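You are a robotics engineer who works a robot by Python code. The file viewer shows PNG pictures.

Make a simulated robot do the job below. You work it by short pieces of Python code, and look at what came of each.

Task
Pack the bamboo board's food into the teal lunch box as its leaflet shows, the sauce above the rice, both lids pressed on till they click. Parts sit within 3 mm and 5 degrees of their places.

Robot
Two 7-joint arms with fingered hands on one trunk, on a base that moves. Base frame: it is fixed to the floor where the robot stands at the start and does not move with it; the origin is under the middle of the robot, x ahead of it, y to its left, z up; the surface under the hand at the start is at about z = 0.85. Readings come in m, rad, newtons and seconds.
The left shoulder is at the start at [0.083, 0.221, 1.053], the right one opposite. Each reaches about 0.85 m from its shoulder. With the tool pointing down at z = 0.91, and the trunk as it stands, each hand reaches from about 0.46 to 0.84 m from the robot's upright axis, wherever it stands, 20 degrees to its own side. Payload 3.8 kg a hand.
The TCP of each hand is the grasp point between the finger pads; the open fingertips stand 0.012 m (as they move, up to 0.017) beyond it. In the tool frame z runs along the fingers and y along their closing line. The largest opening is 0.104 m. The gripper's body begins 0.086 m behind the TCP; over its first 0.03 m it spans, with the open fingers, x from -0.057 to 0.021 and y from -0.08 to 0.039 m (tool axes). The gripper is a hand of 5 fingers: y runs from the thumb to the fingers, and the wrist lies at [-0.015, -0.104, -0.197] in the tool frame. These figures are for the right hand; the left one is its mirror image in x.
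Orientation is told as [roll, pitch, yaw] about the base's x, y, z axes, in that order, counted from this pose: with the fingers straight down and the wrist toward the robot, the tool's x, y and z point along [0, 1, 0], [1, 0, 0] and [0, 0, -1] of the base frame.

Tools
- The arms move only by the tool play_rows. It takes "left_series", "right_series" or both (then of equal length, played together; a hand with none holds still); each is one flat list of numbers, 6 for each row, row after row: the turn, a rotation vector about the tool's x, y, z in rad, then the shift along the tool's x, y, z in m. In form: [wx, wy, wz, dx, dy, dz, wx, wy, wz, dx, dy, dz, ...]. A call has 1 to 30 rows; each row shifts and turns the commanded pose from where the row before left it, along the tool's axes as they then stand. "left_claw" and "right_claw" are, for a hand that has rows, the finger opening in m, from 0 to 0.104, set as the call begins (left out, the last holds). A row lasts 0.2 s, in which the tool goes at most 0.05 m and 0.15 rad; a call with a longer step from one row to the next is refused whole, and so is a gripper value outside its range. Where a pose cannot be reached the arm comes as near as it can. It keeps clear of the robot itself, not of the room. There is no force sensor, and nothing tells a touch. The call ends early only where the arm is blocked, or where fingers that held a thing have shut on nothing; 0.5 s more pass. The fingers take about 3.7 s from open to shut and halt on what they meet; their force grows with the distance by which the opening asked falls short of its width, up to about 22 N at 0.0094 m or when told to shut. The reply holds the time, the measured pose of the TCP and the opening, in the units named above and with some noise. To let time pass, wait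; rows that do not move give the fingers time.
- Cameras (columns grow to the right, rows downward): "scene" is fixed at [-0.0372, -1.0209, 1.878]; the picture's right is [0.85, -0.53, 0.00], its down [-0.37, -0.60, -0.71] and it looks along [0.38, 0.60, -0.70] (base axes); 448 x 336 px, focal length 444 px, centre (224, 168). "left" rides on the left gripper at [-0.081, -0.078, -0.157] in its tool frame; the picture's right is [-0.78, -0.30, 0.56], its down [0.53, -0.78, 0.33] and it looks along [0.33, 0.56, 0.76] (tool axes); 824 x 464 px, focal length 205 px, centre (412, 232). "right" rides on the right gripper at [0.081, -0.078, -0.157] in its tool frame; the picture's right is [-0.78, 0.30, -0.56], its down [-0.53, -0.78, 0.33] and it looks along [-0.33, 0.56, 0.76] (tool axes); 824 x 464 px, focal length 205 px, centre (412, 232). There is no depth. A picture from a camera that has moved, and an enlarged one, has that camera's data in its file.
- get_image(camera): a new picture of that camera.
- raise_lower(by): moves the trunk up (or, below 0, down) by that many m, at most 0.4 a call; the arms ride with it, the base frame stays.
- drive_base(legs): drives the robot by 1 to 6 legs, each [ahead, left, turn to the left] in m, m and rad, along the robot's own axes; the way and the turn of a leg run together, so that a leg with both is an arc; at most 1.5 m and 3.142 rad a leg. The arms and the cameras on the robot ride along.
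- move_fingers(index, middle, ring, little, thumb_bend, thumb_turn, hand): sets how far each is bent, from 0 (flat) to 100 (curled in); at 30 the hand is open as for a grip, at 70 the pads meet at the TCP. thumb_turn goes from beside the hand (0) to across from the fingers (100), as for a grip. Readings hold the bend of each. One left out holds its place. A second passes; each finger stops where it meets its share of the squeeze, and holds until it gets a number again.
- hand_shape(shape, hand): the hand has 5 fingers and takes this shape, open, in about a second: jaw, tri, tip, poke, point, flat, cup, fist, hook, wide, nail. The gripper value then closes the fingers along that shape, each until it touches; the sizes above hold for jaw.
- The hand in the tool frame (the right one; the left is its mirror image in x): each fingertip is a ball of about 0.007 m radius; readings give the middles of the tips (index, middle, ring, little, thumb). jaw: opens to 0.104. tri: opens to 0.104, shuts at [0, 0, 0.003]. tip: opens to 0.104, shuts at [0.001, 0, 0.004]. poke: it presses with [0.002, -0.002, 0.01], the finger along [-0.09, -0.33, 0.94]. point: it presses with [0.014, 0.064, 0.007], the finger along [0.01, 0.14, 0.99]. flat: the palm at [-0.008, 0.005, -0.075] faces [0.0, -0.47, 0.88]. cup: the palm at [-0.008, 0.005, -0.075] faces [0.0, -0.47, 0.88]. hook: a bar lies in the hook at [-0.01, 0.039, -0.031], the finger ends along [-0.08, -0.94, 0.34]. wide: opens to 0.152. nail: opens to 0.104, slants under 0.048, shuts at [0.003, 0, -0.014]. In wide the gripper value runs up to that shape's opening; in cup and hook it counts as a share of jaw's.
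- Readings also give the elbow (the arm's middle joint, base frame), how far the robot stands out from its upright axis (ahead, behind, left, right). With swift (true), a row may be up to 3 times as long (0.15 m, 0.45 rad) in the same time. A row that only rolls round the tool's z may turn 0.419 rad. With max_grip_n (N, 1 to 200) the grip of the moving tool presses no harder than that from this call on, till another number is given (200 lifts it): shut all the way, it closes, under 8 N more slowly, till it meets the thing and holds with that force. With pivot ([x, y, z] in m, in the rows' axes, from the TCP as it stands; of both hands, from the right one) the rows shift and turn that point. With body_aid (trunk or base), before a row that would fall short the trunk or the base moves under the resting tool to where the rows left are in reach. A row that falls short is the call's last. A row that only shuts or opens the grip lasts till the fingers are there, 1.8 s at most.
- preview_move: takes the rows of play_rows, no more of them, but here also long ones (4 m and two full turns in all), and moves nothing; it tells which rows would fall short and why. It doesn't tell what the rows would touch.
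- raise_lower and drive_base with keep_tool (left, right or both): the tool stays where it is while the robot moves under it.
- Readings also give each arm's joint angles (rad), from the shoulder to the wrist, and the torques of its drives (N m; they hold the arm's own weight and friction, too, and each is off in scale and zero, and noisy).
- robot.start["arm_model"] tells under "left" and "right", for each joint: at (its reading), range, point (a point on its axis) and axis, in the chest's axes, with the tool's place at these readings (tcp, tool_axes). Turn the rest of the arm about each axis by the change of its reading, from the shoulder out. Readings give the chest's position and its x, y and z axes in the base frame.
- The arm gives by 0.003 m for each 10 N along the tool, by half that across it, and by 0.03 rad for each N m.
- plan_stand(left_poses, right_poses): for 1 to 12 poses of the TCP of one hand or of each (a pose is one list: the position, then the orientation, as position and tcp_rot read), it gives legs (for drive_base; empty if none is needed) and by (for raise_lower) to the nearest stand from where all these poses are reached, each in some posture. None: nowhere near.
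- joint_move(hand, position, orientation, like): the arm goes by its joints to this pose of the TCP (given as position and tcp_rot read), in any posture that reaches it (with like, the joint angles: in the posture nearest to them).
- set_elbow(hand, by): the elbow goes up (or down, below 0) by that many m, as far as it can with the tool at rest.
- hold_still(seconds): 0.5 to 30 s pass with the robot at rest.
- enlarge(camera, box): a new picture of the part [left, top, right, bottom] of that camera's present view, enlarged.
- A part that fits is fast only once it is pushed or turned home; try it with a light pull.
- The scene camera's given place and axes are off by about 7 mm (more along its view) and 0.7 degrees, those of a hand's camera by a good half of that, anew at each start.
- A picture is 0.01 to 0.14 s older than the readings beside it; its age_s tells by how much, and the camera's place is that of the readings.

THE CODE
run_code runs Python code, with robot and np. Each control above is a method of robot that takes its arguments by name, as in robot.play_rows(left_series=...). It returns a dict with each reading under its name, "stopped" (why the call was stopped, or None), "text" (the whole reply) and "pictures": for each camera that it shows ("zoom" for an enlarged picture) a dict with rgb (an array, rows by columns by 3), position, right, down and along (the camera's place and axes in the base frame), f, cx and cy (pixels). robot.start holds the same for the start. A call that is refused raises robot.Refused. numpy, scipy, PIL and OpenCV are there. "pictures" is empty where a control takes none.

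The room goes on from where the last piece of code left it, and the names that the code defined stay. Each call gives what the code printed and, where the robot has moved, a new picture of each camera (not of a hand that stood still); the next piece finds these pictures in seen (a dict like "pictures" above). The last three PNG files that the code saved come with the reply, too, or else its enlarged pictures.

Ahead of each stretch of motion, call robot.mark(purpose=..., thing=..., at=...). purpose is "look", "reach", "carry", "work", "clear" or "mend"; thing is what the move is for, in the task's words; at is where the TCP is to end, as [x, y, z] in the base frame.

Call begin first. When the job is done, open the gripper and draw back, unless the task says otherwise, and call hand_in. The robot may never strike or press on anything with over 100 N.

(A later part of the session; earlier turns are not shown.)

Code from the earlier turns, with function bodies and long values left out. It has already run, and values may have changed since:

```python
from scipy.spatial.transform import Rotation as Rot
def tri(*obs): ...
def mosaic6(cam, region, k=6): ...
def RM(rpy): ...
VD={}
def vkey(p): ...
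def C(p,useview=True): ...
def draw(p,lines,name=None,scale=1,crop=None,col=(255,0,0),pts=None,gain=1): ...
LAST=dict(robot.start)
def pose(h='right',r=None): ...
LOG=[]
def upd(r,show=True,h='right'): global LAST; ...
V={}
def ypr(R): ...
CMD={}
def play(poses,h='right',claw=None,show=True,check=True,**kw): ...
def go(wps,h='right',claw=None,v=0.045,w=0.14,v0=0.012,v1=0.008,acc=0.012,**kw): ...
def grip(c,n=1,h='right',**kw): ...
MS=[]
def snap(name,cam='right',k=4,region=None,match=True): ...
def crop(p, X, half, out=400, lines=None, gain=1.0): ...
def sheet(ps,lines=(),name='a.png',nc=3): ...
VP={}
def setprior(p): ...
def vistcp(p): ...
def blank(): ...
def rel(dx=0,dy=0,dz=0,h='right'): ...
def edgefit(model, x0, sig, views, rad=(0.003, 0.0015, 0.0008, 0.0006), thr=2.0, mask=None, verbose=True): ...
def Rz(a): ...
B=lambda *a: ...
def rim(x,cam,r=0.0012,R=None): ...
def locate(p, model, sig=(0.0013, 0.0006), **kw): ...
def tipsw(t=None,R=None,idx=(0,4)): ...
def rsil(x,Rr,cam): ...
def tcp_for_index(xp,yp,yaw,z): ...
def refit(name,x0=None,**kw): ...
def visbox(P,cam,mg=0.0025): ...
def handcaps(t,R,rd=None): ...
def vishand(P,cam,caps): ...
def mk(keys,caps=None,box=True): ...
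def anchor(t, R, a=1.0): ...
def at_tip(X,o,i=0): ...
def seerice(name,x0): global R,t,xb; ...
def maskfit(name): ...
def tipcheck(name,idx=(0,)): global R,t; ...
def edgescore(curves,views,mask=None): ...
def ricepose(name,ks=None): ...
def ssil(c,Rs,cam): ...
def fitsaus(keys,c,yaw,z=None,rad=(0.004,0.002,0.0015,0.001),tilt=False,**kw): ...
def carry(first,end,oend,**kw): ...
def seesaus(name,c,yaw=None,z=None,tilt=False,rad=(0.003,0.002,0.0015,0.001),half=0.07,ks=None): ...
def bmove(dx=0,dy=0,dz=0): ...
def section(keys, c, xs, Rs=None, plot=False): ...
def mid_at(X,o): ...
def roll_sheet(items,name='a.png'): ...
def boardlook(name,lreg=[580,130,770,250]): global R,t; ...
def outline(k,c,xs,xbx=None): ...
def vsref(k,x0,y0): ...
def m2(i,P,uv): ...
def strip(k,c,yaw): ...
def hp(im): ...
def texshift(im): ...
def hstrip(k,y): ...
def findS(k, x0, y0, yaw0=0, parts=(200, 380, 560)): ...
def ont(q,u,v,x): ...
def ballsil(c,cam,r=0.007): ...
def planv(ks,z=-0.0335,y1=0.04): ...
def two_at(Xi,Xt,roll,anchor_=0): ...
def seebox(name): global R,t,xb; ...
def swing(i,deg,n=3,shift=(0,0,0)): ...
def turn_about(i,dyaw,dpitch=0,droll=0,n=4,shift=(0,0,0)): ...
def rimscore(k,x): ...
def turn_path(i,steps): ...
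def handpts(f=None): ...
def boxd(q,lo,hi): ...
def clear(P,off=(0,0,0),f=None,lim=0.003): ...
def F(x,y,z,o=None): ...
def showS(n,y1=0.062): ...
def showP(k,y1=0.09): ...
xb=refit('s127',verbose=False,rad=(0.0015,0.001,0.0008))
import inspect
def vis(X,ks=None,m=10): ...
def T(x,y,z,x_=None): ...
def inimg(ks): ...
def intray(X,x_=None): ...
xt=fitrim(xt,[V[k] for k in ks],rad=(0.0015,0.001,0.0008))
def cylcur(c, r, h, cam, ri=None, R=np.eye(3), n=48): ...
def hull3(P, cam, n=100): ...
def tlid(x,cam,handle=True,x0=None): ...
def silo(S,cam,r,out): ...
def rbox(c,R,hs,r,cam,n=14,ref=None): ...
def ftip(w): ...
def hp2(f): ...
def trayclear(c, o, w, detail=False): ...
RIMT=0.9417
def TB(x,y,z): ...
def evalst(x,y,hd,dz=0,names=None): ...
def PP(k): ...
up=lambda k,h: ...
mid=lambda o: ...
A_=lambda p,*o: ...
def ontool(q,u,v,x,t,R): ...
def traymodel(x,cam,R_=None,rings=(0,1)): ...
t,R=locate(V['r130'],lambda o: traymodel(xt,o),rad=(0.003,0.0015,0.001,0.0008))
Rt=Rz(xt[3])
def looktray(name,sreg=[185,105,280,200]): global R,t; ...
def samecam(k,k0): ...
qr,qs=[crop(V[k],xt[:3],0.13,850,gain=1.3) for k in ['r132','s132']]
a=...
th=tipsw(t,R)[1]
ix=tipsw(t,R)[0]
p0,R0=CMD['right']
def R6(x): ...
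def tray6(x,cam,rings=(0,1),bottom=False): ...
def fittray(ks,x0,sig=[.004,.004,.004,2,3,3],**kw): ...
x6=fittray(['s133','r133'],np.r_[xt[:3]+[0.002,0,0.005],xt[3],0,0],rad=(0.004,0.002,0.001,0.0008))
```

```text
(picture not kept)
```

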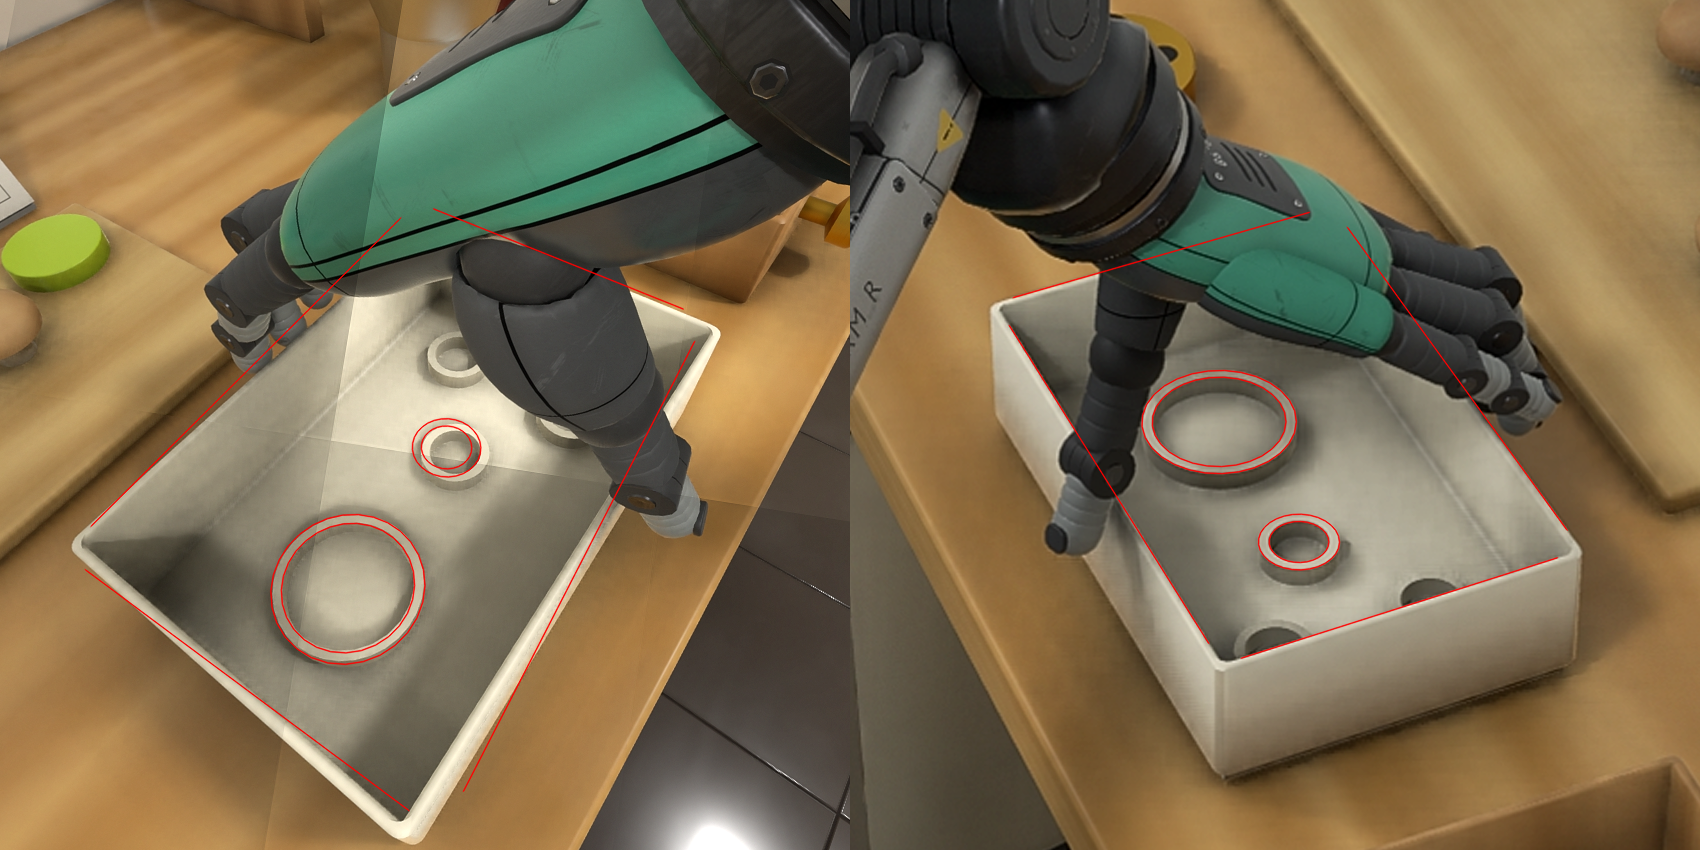

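```python
R0=np.array([[0,1.,0],[1,0,0],[0,0,-1]]); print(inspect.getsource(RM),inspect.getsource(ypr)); print(ypr(CMD['right'][1]),ypr(pose()[1]))
MS.pop(); xt=np.r_[x6[:2],xt[2],x6[3],xt[4:]]
t,R=locate(V['r133'],lambda o: traymodel(xt,o),rad=(0.003,0.0015,0.001,0.0008)); print([(intray(a)*1000).round(1) for a in tipsw(t,R,range(5))])
robot.mark(purpose='mend',thing='white tray',at=[float(v) for v in rel(dz=-0.007).round(3)])
r=upd(robot.move_fingers(thumb_bend=30,thumb_turn=97,hand='right')); print(LAST['right_bend'],LAST['right_fingertips']); print(r['text'][:600])
snap('r134',match=False); V['s134']=mosaic6('scene',[185,105,280,200]); blank(); samecam('r134','r133')
print([(intray(a)*1000).round(1) for a in tipsw(t,R,range(5))])
th=tipsw(t,R)[1]; ix=tipsw(t,R)[0]
sheet([crop(V[k],X+[0,0,0.01],0.035,600,gain=1.6) for X in (th,ix) for k in ['r134','s134']],nc=2)
```

```text
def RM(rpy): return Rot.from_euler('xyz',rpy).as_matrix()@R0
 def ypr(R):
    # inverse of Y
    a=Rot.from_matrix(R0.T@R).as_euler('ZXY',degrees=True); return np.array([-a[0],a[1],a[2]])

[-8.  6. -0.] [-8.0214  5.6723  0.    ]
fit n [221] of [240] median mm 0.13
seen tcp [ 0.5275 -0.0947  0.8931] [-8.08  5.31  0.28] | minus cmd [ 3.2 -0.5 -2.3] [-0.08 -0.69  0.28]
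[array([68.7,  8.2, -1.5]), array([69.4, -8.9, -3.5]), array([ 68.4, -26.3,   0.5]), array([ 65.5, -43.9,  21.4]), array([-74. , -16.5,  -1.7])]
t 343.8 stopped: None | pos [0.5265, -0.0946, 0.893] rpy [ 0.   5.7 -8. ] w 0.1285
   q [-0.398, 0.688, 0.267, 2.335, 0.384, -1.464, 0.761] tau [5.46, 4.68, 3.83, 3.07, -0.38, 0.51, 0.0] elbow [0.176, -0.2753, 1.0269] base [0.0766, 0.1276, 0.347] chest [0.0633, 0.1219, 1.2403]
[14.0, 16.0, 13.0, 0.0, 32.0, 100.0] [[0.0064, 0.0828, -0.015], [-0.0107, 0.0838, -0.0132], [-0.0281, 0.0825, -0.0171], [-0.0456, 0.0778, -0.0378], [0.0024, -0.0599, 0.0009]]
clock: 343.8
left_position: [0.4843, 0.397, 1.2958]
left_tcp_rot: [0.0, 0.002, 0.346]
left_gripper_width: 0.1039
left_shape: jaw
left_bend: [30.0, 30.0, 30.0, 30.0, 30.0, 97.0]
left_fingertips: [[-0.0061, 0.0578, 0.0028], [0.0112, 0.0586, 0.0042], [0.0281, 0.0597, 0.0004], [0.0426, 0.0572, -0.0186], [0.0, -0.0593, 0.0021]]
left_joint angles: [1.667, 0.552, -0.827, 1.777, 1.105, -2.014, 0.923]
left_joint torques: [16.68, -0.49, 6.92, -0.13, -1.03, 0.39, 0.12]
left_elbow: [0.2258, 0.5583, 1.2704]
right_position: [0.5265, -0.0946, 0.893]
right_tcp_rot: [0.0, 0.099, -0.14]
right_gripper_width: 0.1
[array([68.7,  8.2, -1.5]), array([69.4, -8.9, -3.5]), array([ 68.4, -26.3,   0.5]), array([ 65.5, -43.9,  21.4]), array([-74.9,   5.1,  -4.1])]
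at 344 s; pictures: scene, z.png, a.png
```

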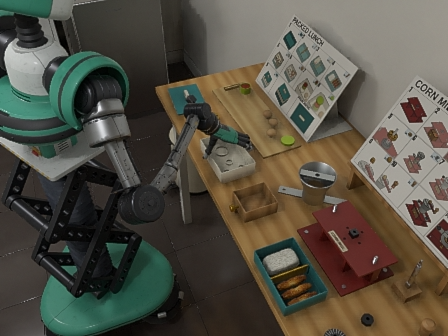

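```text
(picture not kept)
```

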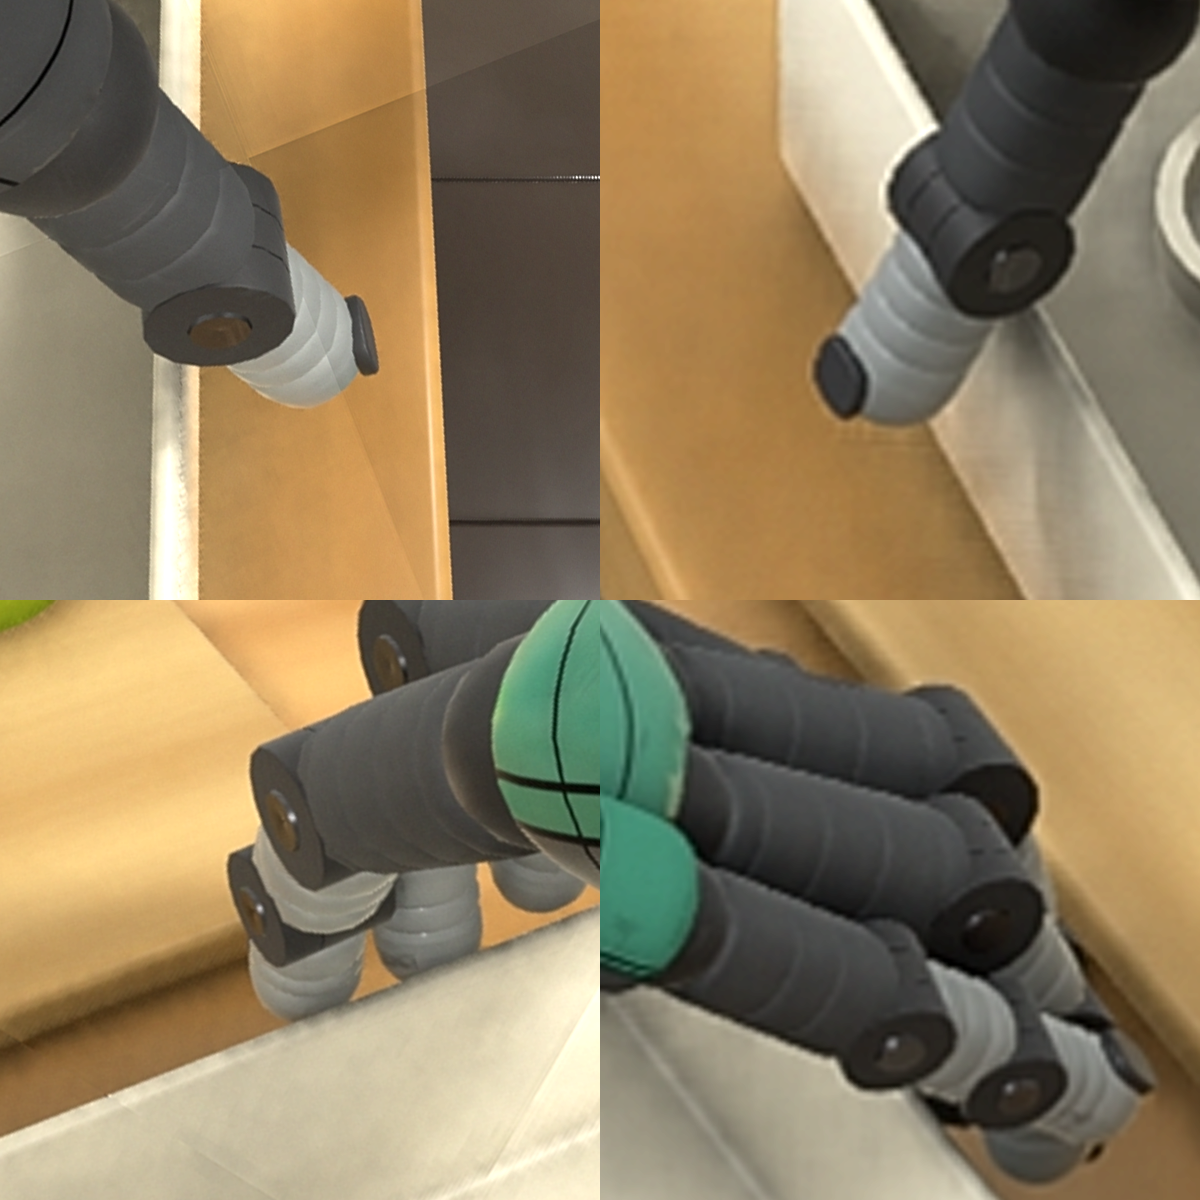

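```python
go([(CMD['right'][0]+Rz(xt[3])@[-0.001,0,-0.009],None)],v=0.005,v0=0.005,v1=0.003)
r=upd(robot.move_fingers(thumb_bend=50,thumb_turn=99,hand='right')); print(LAST['right_bend'],LAST['right_fingertips'])
snap('r135',region=(206,116,618,464),match=False); V['s135']=mosaic6('scene',[185,105,280,200]); blank()
x6=fittray(['s135'],np.r_[xt[:4],0,0],sig=[.004,.004,.0001,2,.01,.01],rad=(0.003,0.002,0.001,0.0008)); xt=np.r_[x6[:2],xt[2],x6[3],xt[4:]]
t,R=locate(V['r135'],lambda o: traymodel(xt,o),rad=(0.003,0.0015,0.001,0.0008)); print([(intray(a)*1000).round(1) for a in tipsw(t,R,range(5))])
th=tipsw(t,R)[1]; ix=tipsw(t,R)[0]
sheet([crop(V[k],X+[0,0,0.01],0.035,600,gain=1.6) for X in (th,ix) for k in ['r135','s135']],nc=2)
```

```text
t 344.6 stopped: None | pos [0.5251, -0.095, 0.8869] rpy [ 0.   5.7 -8. ] w 0.129
   q [-0.412, 0.679, 0.26, 2.325, 0.368, -1.44, 0.761] tau [4.44, 4.31, 3.8, 3.14, -0.39, 0.55, -0.05] elbow [0.1685, -0.2779, 1.0252] base [0.0766, 0.1276, 0.347] chest [0.0633, 0.1218, 1.2403]
   rows 2 meas-cmd mm [ 1.7 -1.   0.5] deg [-0.02 -0.33  0.  ]
t 345.7 stopped: None | pos [0.5251, -0.0952, 0.8869] rpy [ 0.   5.7 -8. ] w 0.1304
   q [-0.414, 0.679, 0.26, 2.325, 0.368, -1.44, 0.761] tau [4.55, 4.72, 3.8, 2.88, -0.35, 0.48, 0.0] elbow [0.1696, -0.278, 1.0282] base [0.0766, 0.1276, 0.347] chest [0.0633, 0.1219, 1.2403]
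[13.0, 16.0, 13.0, 0.0, 29.0, 96.0] [[0.0064, 0.0828, -0.015], [-0.0107, 0.0838, -0.0132], [-0.0281, 0.0825, -0.0171], [-0.0456, 0.0778, -0.0378], [0.0009, -0.0608, 0.0012]]
fit n [210] of [240] median mm 0.06
tray [ 0.5414 -0.0994  0.9019] [-7.3   0.06 -0.  ]
fit n [215] of [240] median mm 0.10
seen tcp [ 0.5261 -0.0953  0.8857] [-7.8   6.12  0.7 ] | minus cmd [ 2.8 -1.3 -0.7] [0.2  0.12 0.7 ]
[array([ 68.3,   7.6, -10. ]), array([ 68.9,  -9.5, -12.1]), array([ 67.9, -27. ,  -8.3]), array([ 65.2, -44.7,  12.6]), array([-76.2,   3.5, -10.9])]
at 346 s; pictures: scene, right, z.png, a.png
```

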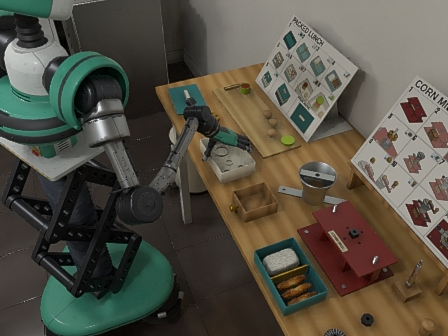

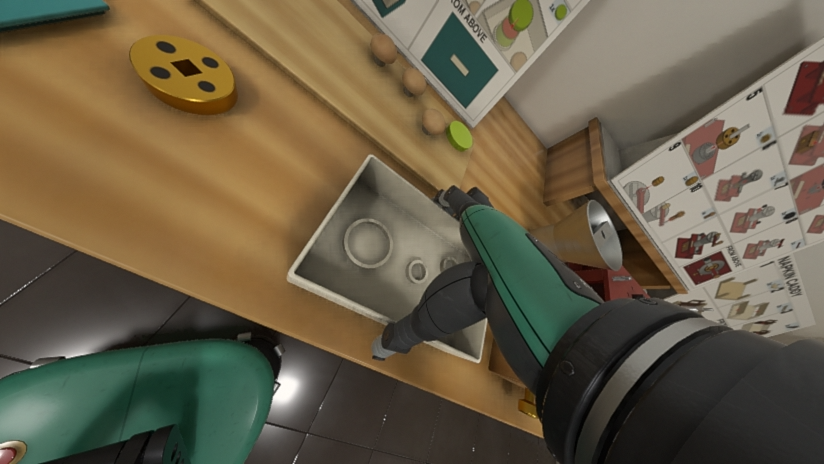

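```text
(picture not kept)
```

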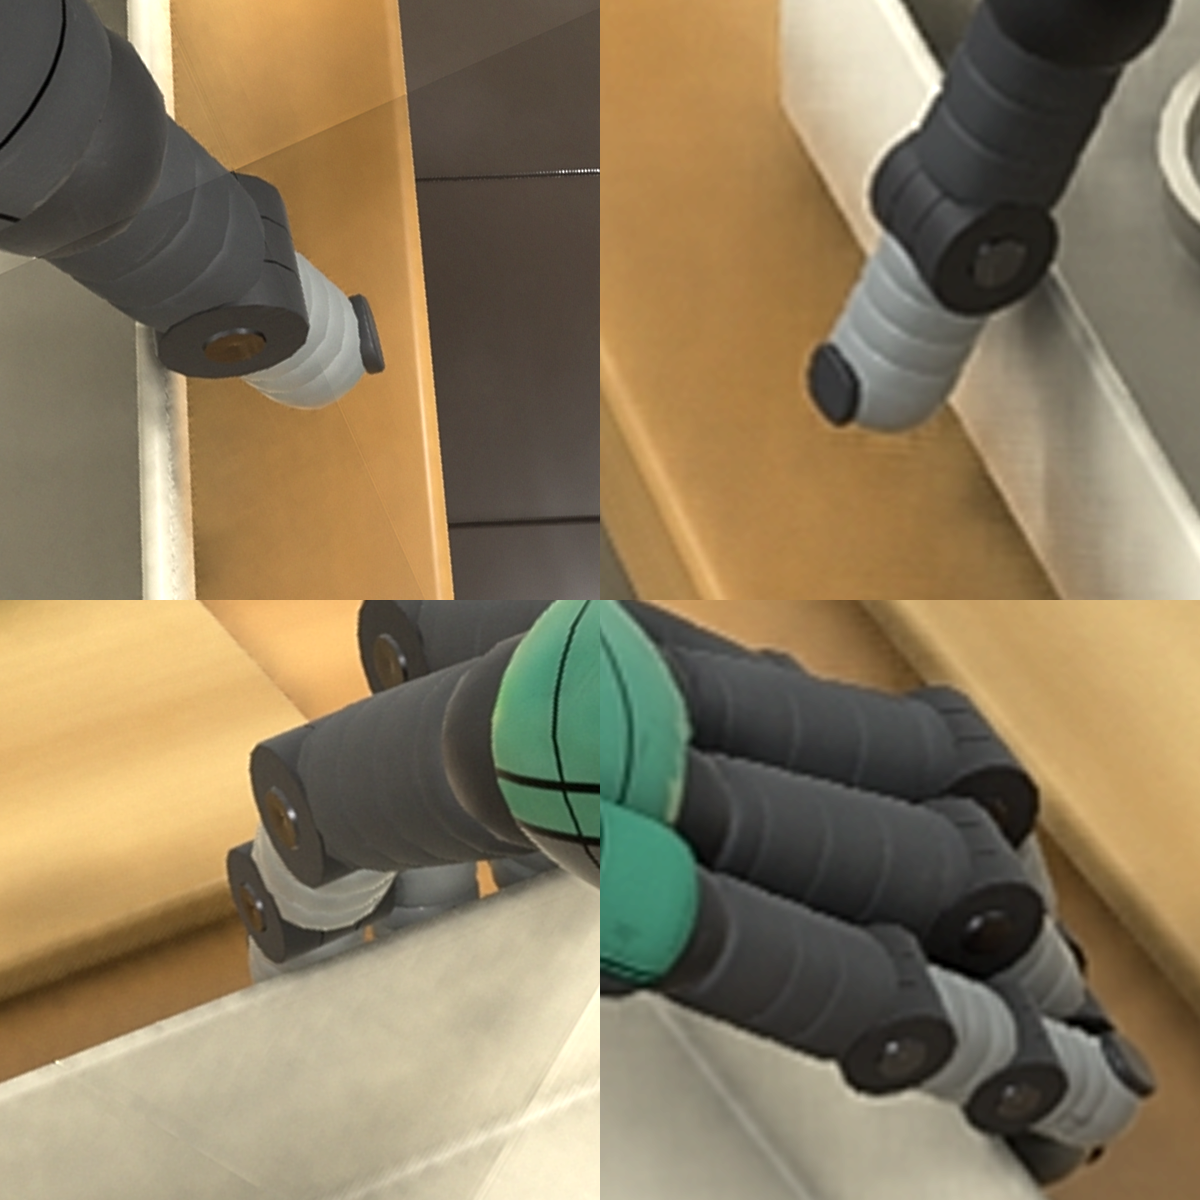

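```python
for c in (0.13,0.08):
    try: print(robot.preview_move(right_series=[0,0,0,0,0,0.0],right_claw=c)['text'][:500])
    except Exception as e: print('refused',e)
print([ (l.get('clock'),l.get('right_shape'),l.get('right_gripper_width')) for i,l in enumerate(LOG) if i>0 and l.get('right_shape')!=LOG[i-1].get('right_shape')])
print(LOG[-1]['text'][520:]); print(LOG[-2]['right_bend'],LOG[-2]['right_fingertips'])
```

```text
every row is in reach
right fingertips at the last pose, as now bent (base frame): [[0.61, -0.1, 0.892], [0.607, -0.117, 0.89], [0.605, -0.134, 0.894], [0.6, -0.151, 0.915], [0.466, -0.085, 0.891]]
every row is in reach
right fingertips at the last pose, as now bent (base frame): [[0.61, -0.1, 0.892], [0.607, -0.117, 0.89], [0.605, -0.134, 0.894], [0.6, -0.151, 0.915], [0.466, -0.085, 0.891]]
[(28.1, 'tri', 0.0975), (32.1, 'tip', 0.091), (62.6, 'tri', 0.0935), (82.7, 'poke', 0.0001), (94.5, 'tip', 0.1005), (196.7, 'tri', 0.096), (222.9, 'tip', 0.0919), (234.8, 'fingers', 0.0673), (302.7, 'point', 0.0), (335.9, 'wide', 0.1262), (341.4, 'fingers', 0.1269)]
251, -0.0952, 0.8869]
right_tcp_rot: [0.0, 0.099, -0.14]
right_gripper_width: 0.1304
right_shape: fingers
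right_bend: [13.0, 16.0, 13.0, 0.0, 29.0, 96.0]
right_fingertips: [[0.0064, 0.0828, -0.015], [-0.0107, 0.0838, -0.0132], [-0.0281, 0.0825, -0.0171], [-0.0456, 0.0778, -0.0378], [0.0009, -0.0608, 0.0012]]
right_joint angles: [-0.414, 0.679, 0.26, 2.325, 0.368, -1.44, 0.761]
right_joint torques: [4.55, 4.72, 3.8, 2.88, -0.35, 0.48, 0.0]
right_elbow: [0.1696, -0.278, 1.0282]
trunk travel left (down, up): [-0.312, 0.144]
robot x, y, heading: [0.0766, 0.1276, 0.347]
stands out: [0.551, 0.36, 0.434, 0.485]
chest position: [0.0633, 0.1219, 1.2403]
chest axes: [[0.9391, 0.3389, -0.0567], [-0.3395, 0.9406, 0.0], [0.0533, 0.0192, 0.9984]]
[14.0, 16.0, 13.0, 0.0, 32.0, 99.0] [[0.0064, 0.0828, -0.015], [-0.0107, 0.0838, -0.0132], [-0.0281, 0.0825, -0.0171], [-0.0456, 0.0778, -0.0378], [0.0059, -0.06, 0.0005]]
at 346 s; pictures: scene
```

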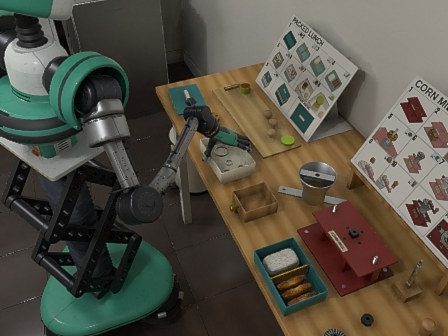

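```python
try: print(robot.preview_move(right_series=[0,0,0,0,0,0.0],right_claw=0.2)['text'][:100])
except Exception as e: print('refused',e)
grip(0.08,1,max_grip_n=12); print(LAST['right_shape'])
def looktray(name):
    global t,R,x6,xt
    snap('r'+name,region=(206,116,618,464),match=False); V['s'+name]=mosaic6('scene',[185,105,280,200]); blank()
    x6=fittray(['s'+name],x6,sig=[.004,.004,.002,2,2,2],rad=(0.004,0.002,0.001,0.0008))
    t,R=locate(V['r'+name],lambda o: tray6(x6,o),rad=(0.003,0.0015,0.001,0.0008)); print([(((a-x6[:3])@R6(x6))*1000).round(1) for a in tipsw(t,R,range(5))])
    th=tipsw(t,R)[1]; ix=tipsw(t,R)[0]
    sheet([im for k in ['r'+name,'s'+name] for im in [draw(q,[tray6(x6,q['position'])]) for q in [crop(V[k],x6[:3],0.13,600,gain=1.3)]]+[crop(V[k],X+[0,0,0.01],0.035,600,gain=1.6)['rgb'] for X in (th,ix)]],nc=3)
looktray('136')
```

```text
refused 0.2 is not a number from 0 to 0.152
t 346.8 stopped: None | pos [0.5255, -0.0961, 0.8875] rpy [ 0.   5.5 -8.1] w 0.1219
   q [-0.414, 0.679, 0.262, 2.328, 0.37, -1.443, 0.761] tau [4.79, 4.72, 3.37, 2.28, -0.32, 0.37, -0.05] elbow [0.1696, -0.278, 1.0282] base [0.0766, 0.1276, 0.347] chest [0.0639, 0.1219, 1.2409]
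   rows 1 meas-cmd mm [ 2.1 -2.1  1.1] deg [-0.14 -0.5   0.  ]
   bend [17.0, 18.0, 16.0, 11.0, 10.0, 100.0] tips [[0.0054, 0.08, -0.0121], [-0.0109, 0.0799, -0.0105], [-0.0289, 0.0804, -0.0134], [-0.044, 0.0708, -0.0303], [-0.0006, -0.0561, 0.0021]]
wide
fit n [208] of [240] median mm 0.05
tray [ 0.5396 -0.0988  0.9016] [-7.38  0.1  -0.12]
fit n [222] of [240] median mm 0.10
seen tcp [ 0.5258 -0.0948  0.8859] [-8.02  5.35  0.55] | minus cmd [ 2.4 -0.8 -0.6] [-0.02 -0.65  0.55]
[array([ 66.6,   6.5, -11.2]), array([ 66.2,  -9.7, -12.9]), array([ 66.7, -27.8, -10.2]), array([ 58.6, -42.9,   7.4]), array([-70.3,   2.2, -12.4])]
at 347 s; pictures: scene, right, z.png, a.png
```

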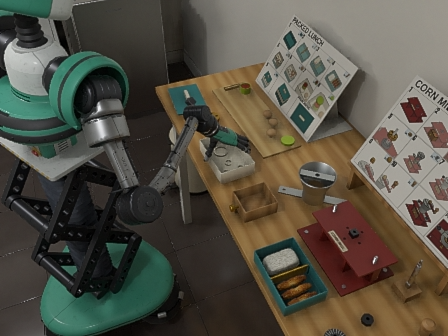

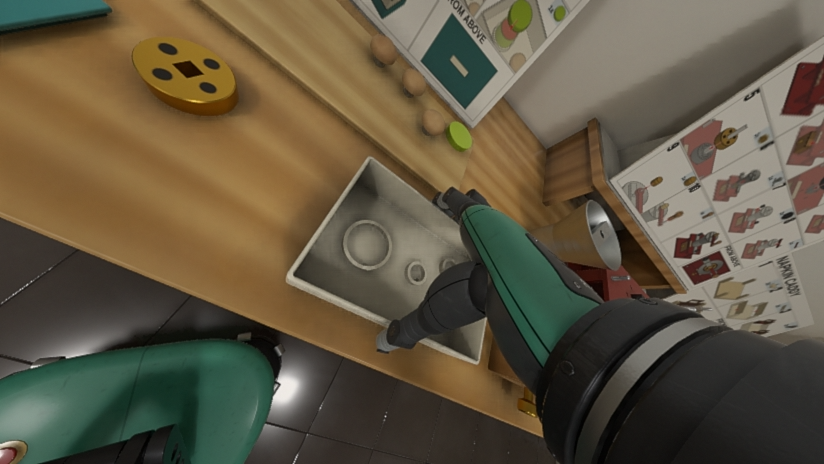

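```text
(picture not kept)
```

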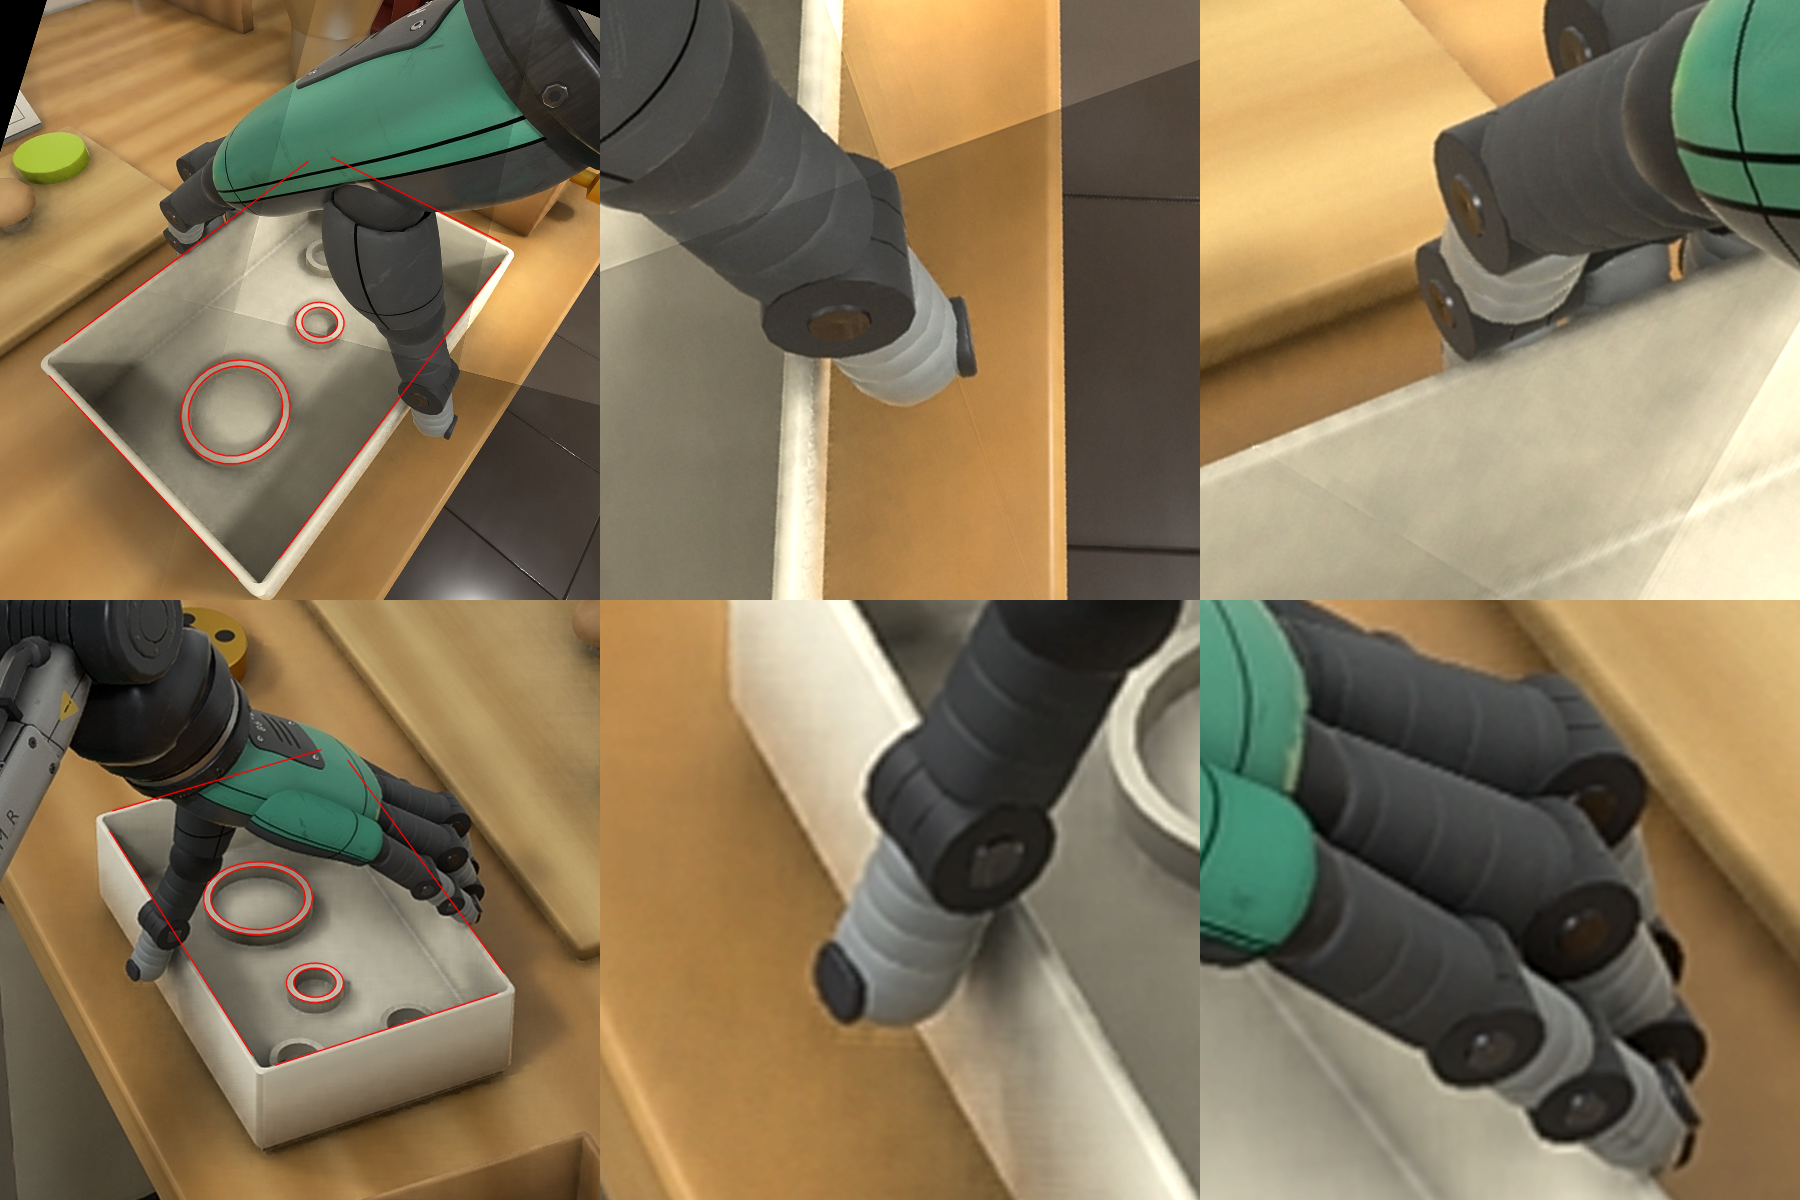

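```python
robot.mark(purpose='carry',thing='white tray',at=[float(v) for v in B(-0.014,0.002,0.030).round(3)])
pa,Ra=CMD['right']
play([(pa+[0,0,0.001],Ra),(pa+[0,0,0.003],Ra),(pa+[0,0,0.006],Ra),(pa+[0,0,0.009],Ra)])
print(LAST['right_bend'],LAST['right_fingertips'])
def tray_search(k,x0,dzs=np.arange(-0.002,0.0101,0.001)):
    cam=C(V[k])['position']
    g=max([(edgescore([tray6(x0+[0,0,dz,0,a,b],cam)],[V[k]]),dz,a,b) for dz in dzs for a in (-3,-1.5,0,1.5,3) for b in (-3,-1.5,0,1.5,3)]); print(g)
    return x0+[0,0,g[1],0,g[2],g[3]]
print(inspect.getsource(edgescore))
V['s137']=mosaic6('scene',[185,105,280,200]); x6=tray_search('s137',x6)
looktray('137')
```

```text
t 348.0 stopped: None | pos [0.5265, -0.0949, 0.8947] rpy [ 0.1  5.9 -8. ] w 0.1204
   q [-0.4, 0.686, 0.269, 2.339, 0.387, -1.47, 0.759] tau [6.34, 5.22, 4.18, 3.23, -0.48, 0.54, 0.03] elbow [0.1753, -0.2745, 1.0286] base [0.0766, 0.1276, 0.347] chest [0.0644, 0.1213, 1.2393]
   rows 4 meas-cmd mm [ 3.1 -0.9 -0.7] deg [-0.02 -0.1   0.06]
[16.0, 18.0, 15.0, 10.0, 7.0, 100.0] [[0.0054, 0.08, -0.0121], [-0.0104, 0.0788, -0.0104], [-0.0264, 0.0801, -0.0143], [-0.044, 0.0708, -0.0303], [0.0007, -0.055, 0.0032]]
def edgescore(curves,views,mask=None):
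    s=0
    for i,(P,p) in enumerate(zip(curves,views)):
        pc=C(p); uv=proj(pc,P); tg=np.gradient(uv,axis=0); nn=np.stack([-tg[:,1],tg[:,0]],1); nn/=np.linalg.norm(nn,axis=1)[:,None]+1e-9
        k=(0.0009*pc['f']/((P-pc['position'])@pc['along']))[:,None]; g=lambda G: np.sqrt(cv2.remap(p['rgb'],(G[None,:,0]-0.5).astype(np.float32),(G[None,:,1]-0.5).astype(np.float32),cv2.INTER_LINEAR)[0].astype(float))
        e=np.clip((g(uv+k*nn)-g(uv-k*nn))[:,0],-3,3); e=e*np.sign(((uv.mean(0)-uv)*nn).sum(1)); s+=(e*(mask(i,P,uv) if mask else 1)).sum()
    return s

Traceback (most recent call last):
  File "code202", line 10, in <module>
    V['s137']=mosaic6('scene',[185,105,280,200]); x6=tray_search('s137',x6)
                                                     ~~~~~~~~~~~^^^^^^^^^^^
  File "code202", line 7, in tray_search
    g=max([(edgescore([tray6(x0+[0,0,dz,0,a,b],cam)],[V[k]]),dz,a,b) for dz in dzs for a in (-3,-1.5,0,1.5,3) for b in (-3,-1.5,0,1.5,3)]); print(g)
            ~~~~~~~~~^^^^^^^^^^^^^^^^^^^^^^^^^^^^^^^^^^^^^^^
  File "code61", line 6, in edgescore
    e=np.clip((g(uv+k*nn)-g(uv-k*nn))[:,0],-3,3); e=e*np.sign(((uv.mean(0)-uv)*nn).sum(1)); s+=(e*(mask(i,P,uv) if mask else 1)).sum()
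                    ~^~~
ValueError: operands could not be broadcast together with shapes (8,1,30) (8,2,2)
at 348 s; pictures: scene, right, 2308_zoom.png, 2309_zoom.png, 2310_zoom.png
```

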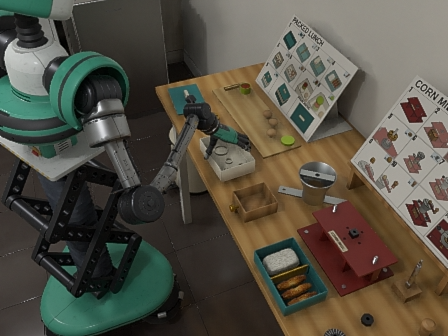

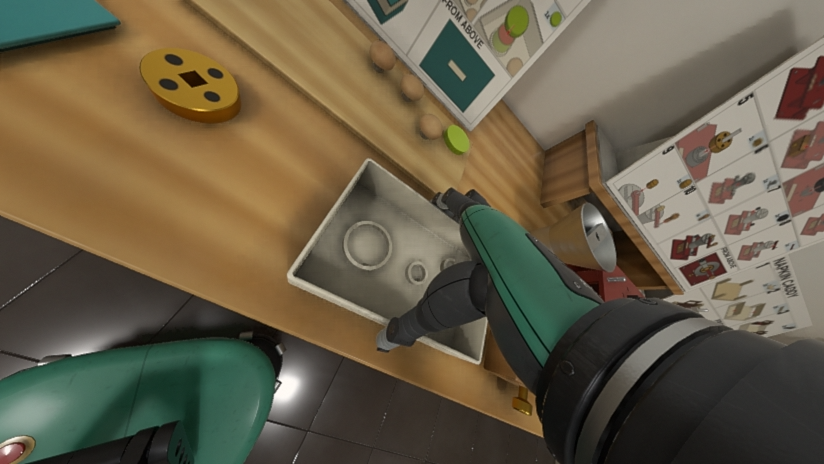

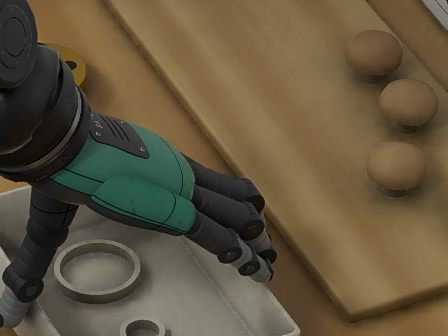

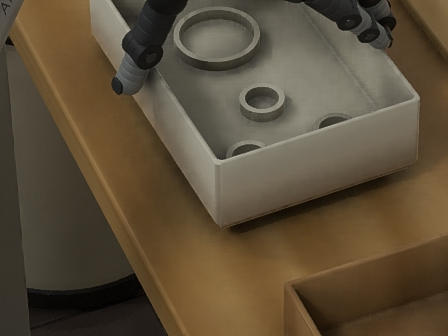

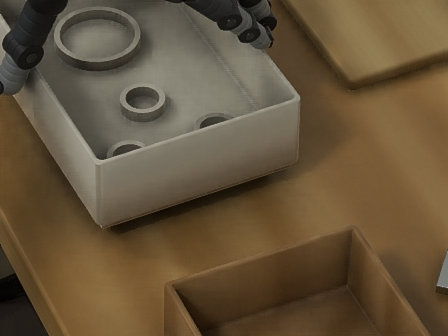

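```python
def tox6(p,R_):
    a=Rot.from_matrix(R_).as_euler('xyz',degrees=True); return np.r_[p,a[2],a[0],a[1]]
HT=(R.T@(x6[:3]-t),R.T@R6(x6)); HT0=HT
def inhand(k,H,model,sig=[.002,.002,.002,1.5,2,2],rad=(0.003,0.002,0.001,0.0007),**kw):
    # pose of the held thing in the tool frame, from the hand picture alone
    t_,R_=vistcp(V[k]); cam=C(V[k])['position']
    x=edgefit(lambda x,i:model(x,cam),tox6(t_+R_@H[0],R_@H[1]),sig,[V[k]],rad=rad,**kw)
    H2=(R_.T@(x[:3]-t_),R_.T@R6(x)); print('in hand mm',(H2[0]*1000).round(1),'moved',((H2[0]-H[0])*1000).round(1),'turned',np.degrees(Rot.from_matrix(H2[1]@H[1].T).as_rotvec()).round(2),'| world',x[:3].round(4),x[3:].round(2))
    return H2,x
snap('r137',region=(206,116,618,464),match=False); blank(); setprior(V['r137']); VD[vkey(V['r137'])]=VP[vkey(V['r137'])]
HT,x6=inhand('r137',HT,tray6)
x6s=fittray(['s137'],x6,sig=[.004,.004,.002,2,2,2],rad=(0.003,0.002,0.001,0.0008))
sheet([draw(q,[tray6(x,q['position'])]) for q,x in [(crop(V['r137'],x6[:3],0.13,850,gain=1.3),x6),(crop(V['s137'],x6[:3],0.13,850,gain=1.3),x6s)]],nc=2)
```

```text
fit n [210] of [240] median mm 0.08
in hand mm [ -1.4  13.3 -16. ] moved [0.4 0.6 1. ] turned [-0.2  -2.22  0.3 ] | world [ 0.5415 -0.0978  0.9091] [-7.41 -2.61  0.24]
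fit n [215] of [240] median mm 0.06
tray [ 0.5409 -0.0977  0.9079] [-7.36 -1.94 -0.16]
at 348 s; pictures: z.png, a.png
```

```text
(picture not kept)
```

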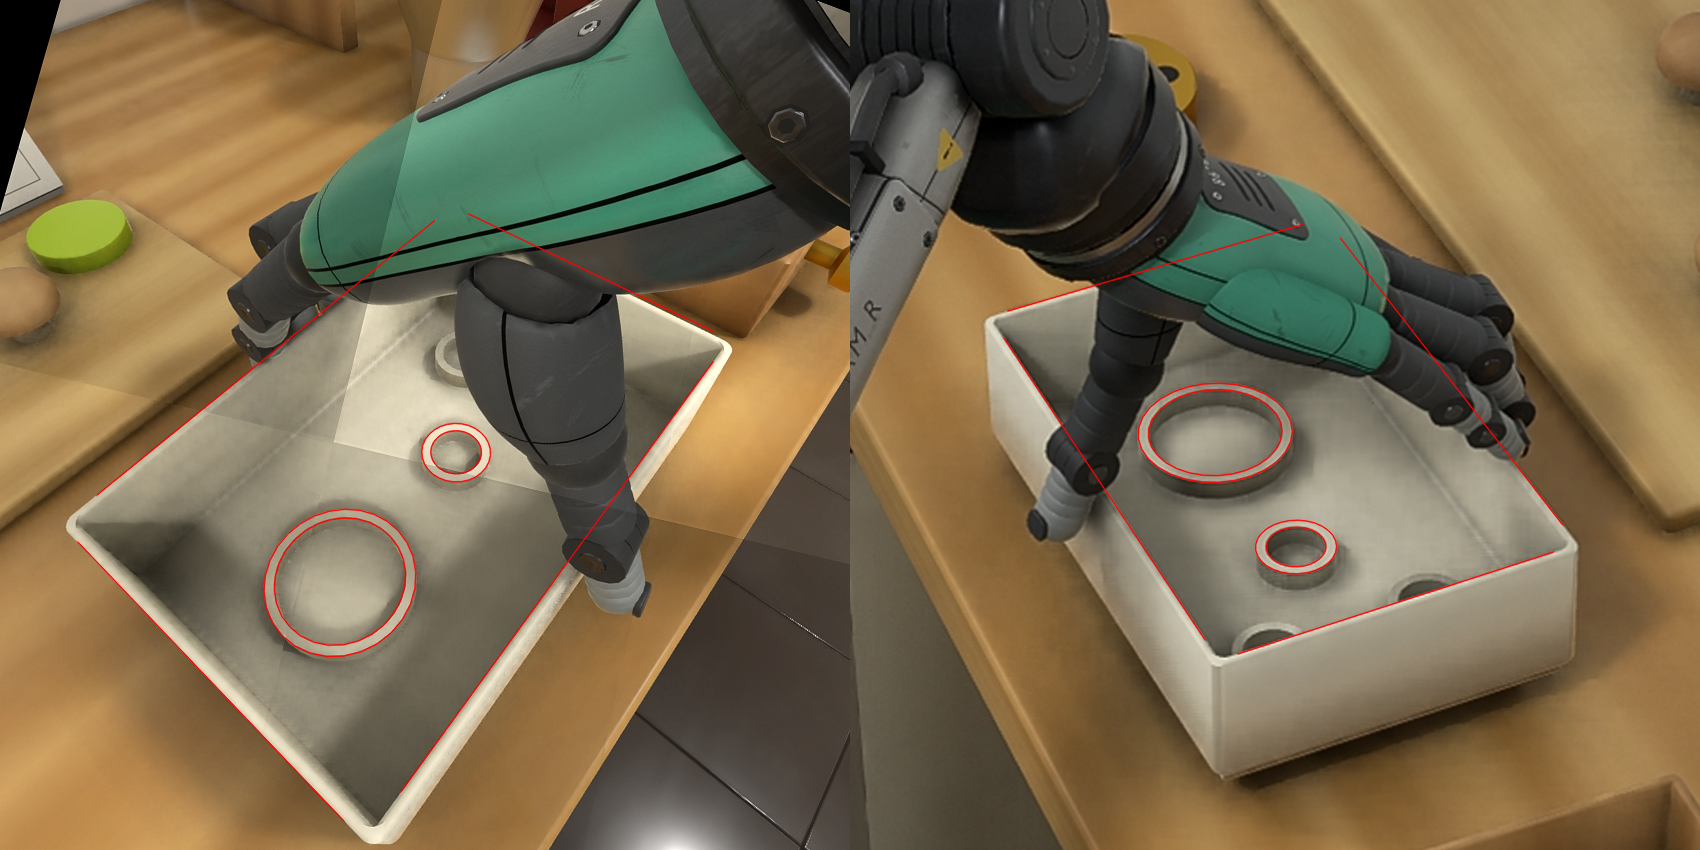

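```python
upd(robot.hold_still(seconds=0.8)); print(LAST['right_fingertips'])
def rsnap(name,reg=(206,116,618,464)):
    snap(name,region=reg,match=False); blank(); setprior(V[name]); VD[vkey(V[name])]=VP[vkey(V[name])]
rsnap('r138'); HT,x6=inhand('r138',HT,tray6)
```

```text
t 348.8 stopped: None | pos [0.5266, -0.095, 0.8946] rpy [ 0.1  5.9 -8.1] w 0.1204
   q [-0.398, 0.686, 0.269, 2.339, 0.387, -1.47, 0.759] tau [5.81, 4.83, 4.22, 3.26, -0.44, 0.61, -0.01] elbow [0.1753, -0.2745, 1.0286] base [0.0766, 0.1276, 0.347] chest [0.0644, 0.1213, 1.2394]
[[0.0054, 0.08, -0.0121], [-0.0104, 0.0788, -0.0104], [-0.0282, 0.081, -0.0139], [-0.044, 0.0708, -0.0303], [0.0007, -0.055, 0.0032]]
fit n [213] of [240] median mm 0.08
in hand mm [ -1.7  13.5 -15.8] moved [-0.2  0.2  0.1] turned [-0.05  1.32 -0.25] | world [ 0.5418 -0.0981  0.9089] [-7.36 -1.29  0.18]
at 349 s; pictures: scene, z.png
```

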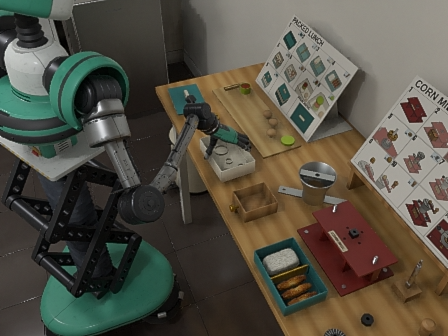

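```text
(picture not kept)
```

```python
def toolfor(x,H):
    Rt=R6(x)@H[1].T; return np.array(x[:3])-Rt@H[0],Rt
pT,RT=toolfor(np.r_[xb[:2],RIMT+0.021,xb[3],-0.7,0],HT); print(pT,ypr(RT))
go([([0.528,-0.103,0.932],None),([0.528,-0.15,0.955],None),([0.50,-0.30,0.957],(-8.7,6,0)),([0.455,-0.46,0.956],(-9.6,6,0)),(pT+[0.002,0.012,0.007],RT),(pT,RT)],v=0.028,v0=0.005,v1=0.004,acc=0.004)
print(LAST['right_fingertips'])
SREG=[245,190,340,322]
rsnap('r139'); V['s139']=mosaic6('scene',SREG); blank(); HT,x6=inhand('r139',HT,tray6)
x6s=fittray(['s139'],x6,sig=[.004,.004,.002,2,2,2],rad=(0.003,0.002,0.001,0.0008))
sheet([draw(q,[tray6(x,q['position']),rim(xb,q['position'])]) for q,x in [(crop(V['r139'],x6[:3]-[0,0,0.04],0.14,900,gain=1.3),x6),(crop(V['s139'],x6[:3]-[0,0,0.04],0.14,900,gain=1.3),x6s)]],nc=2)
```

```text
[ 0.4256 -0.5594  0.9483] [-10.1741   5.7154   0.6556]
t 354.0 stopped: None | pos [0.4279, -0.5602, 0.9473] rpy [  0.6   5.6 -10.2] w 0.121
   q [-0.66, 0.721, 1.435, 1.347, 1.155, -1.391, -0.59] tau [-2.73, 9.37, 5.27, 3.02, 0.47, 0.75, 0.0] elbow [0.1297, -0.3172, 1.0832] base [0.0766, 0.1276, 0.347] chest [0.0644, 0.1209, 1.2396]
   rows 24 meas-cmd mm [ 2.3 -0.8 -1. ] deg [-0.02 -0.16 -0.08]
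[[0.0074, 0.0784, -0.0121], [-0.0104, 0.0788, -0.0104], [-0.0267, 0.0807, -0.0134], [-0.044, 0.0708, -0.0303], [-0.0002, -0.0542, 0.0015]]
fit n [218] of [240] median mm 0.08
in hand mm [ -1.6  13.2 -15.8] moved [ 0.1 -0.4  0. ] turned [ 0.03  0.21 -0.04] | world [ 0.4424 -0.5635  0.9618] [-9.49 -0.54 -0.12]
fit n [182] of [240] median mm 0.06
tray [ 0.4417 -0.5636  0.9619] [-9.45 -0.22 -0.45]
at 354 s; pictures: scene, right, z.png, a.png
```

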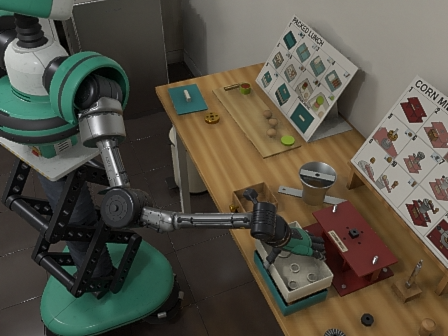

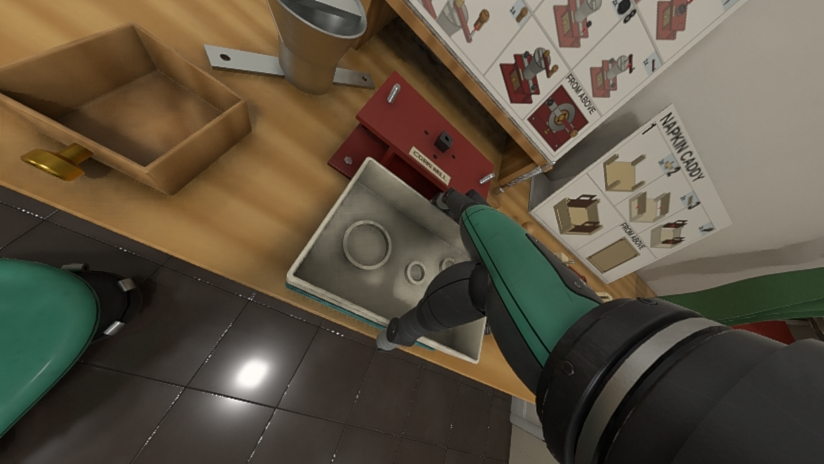

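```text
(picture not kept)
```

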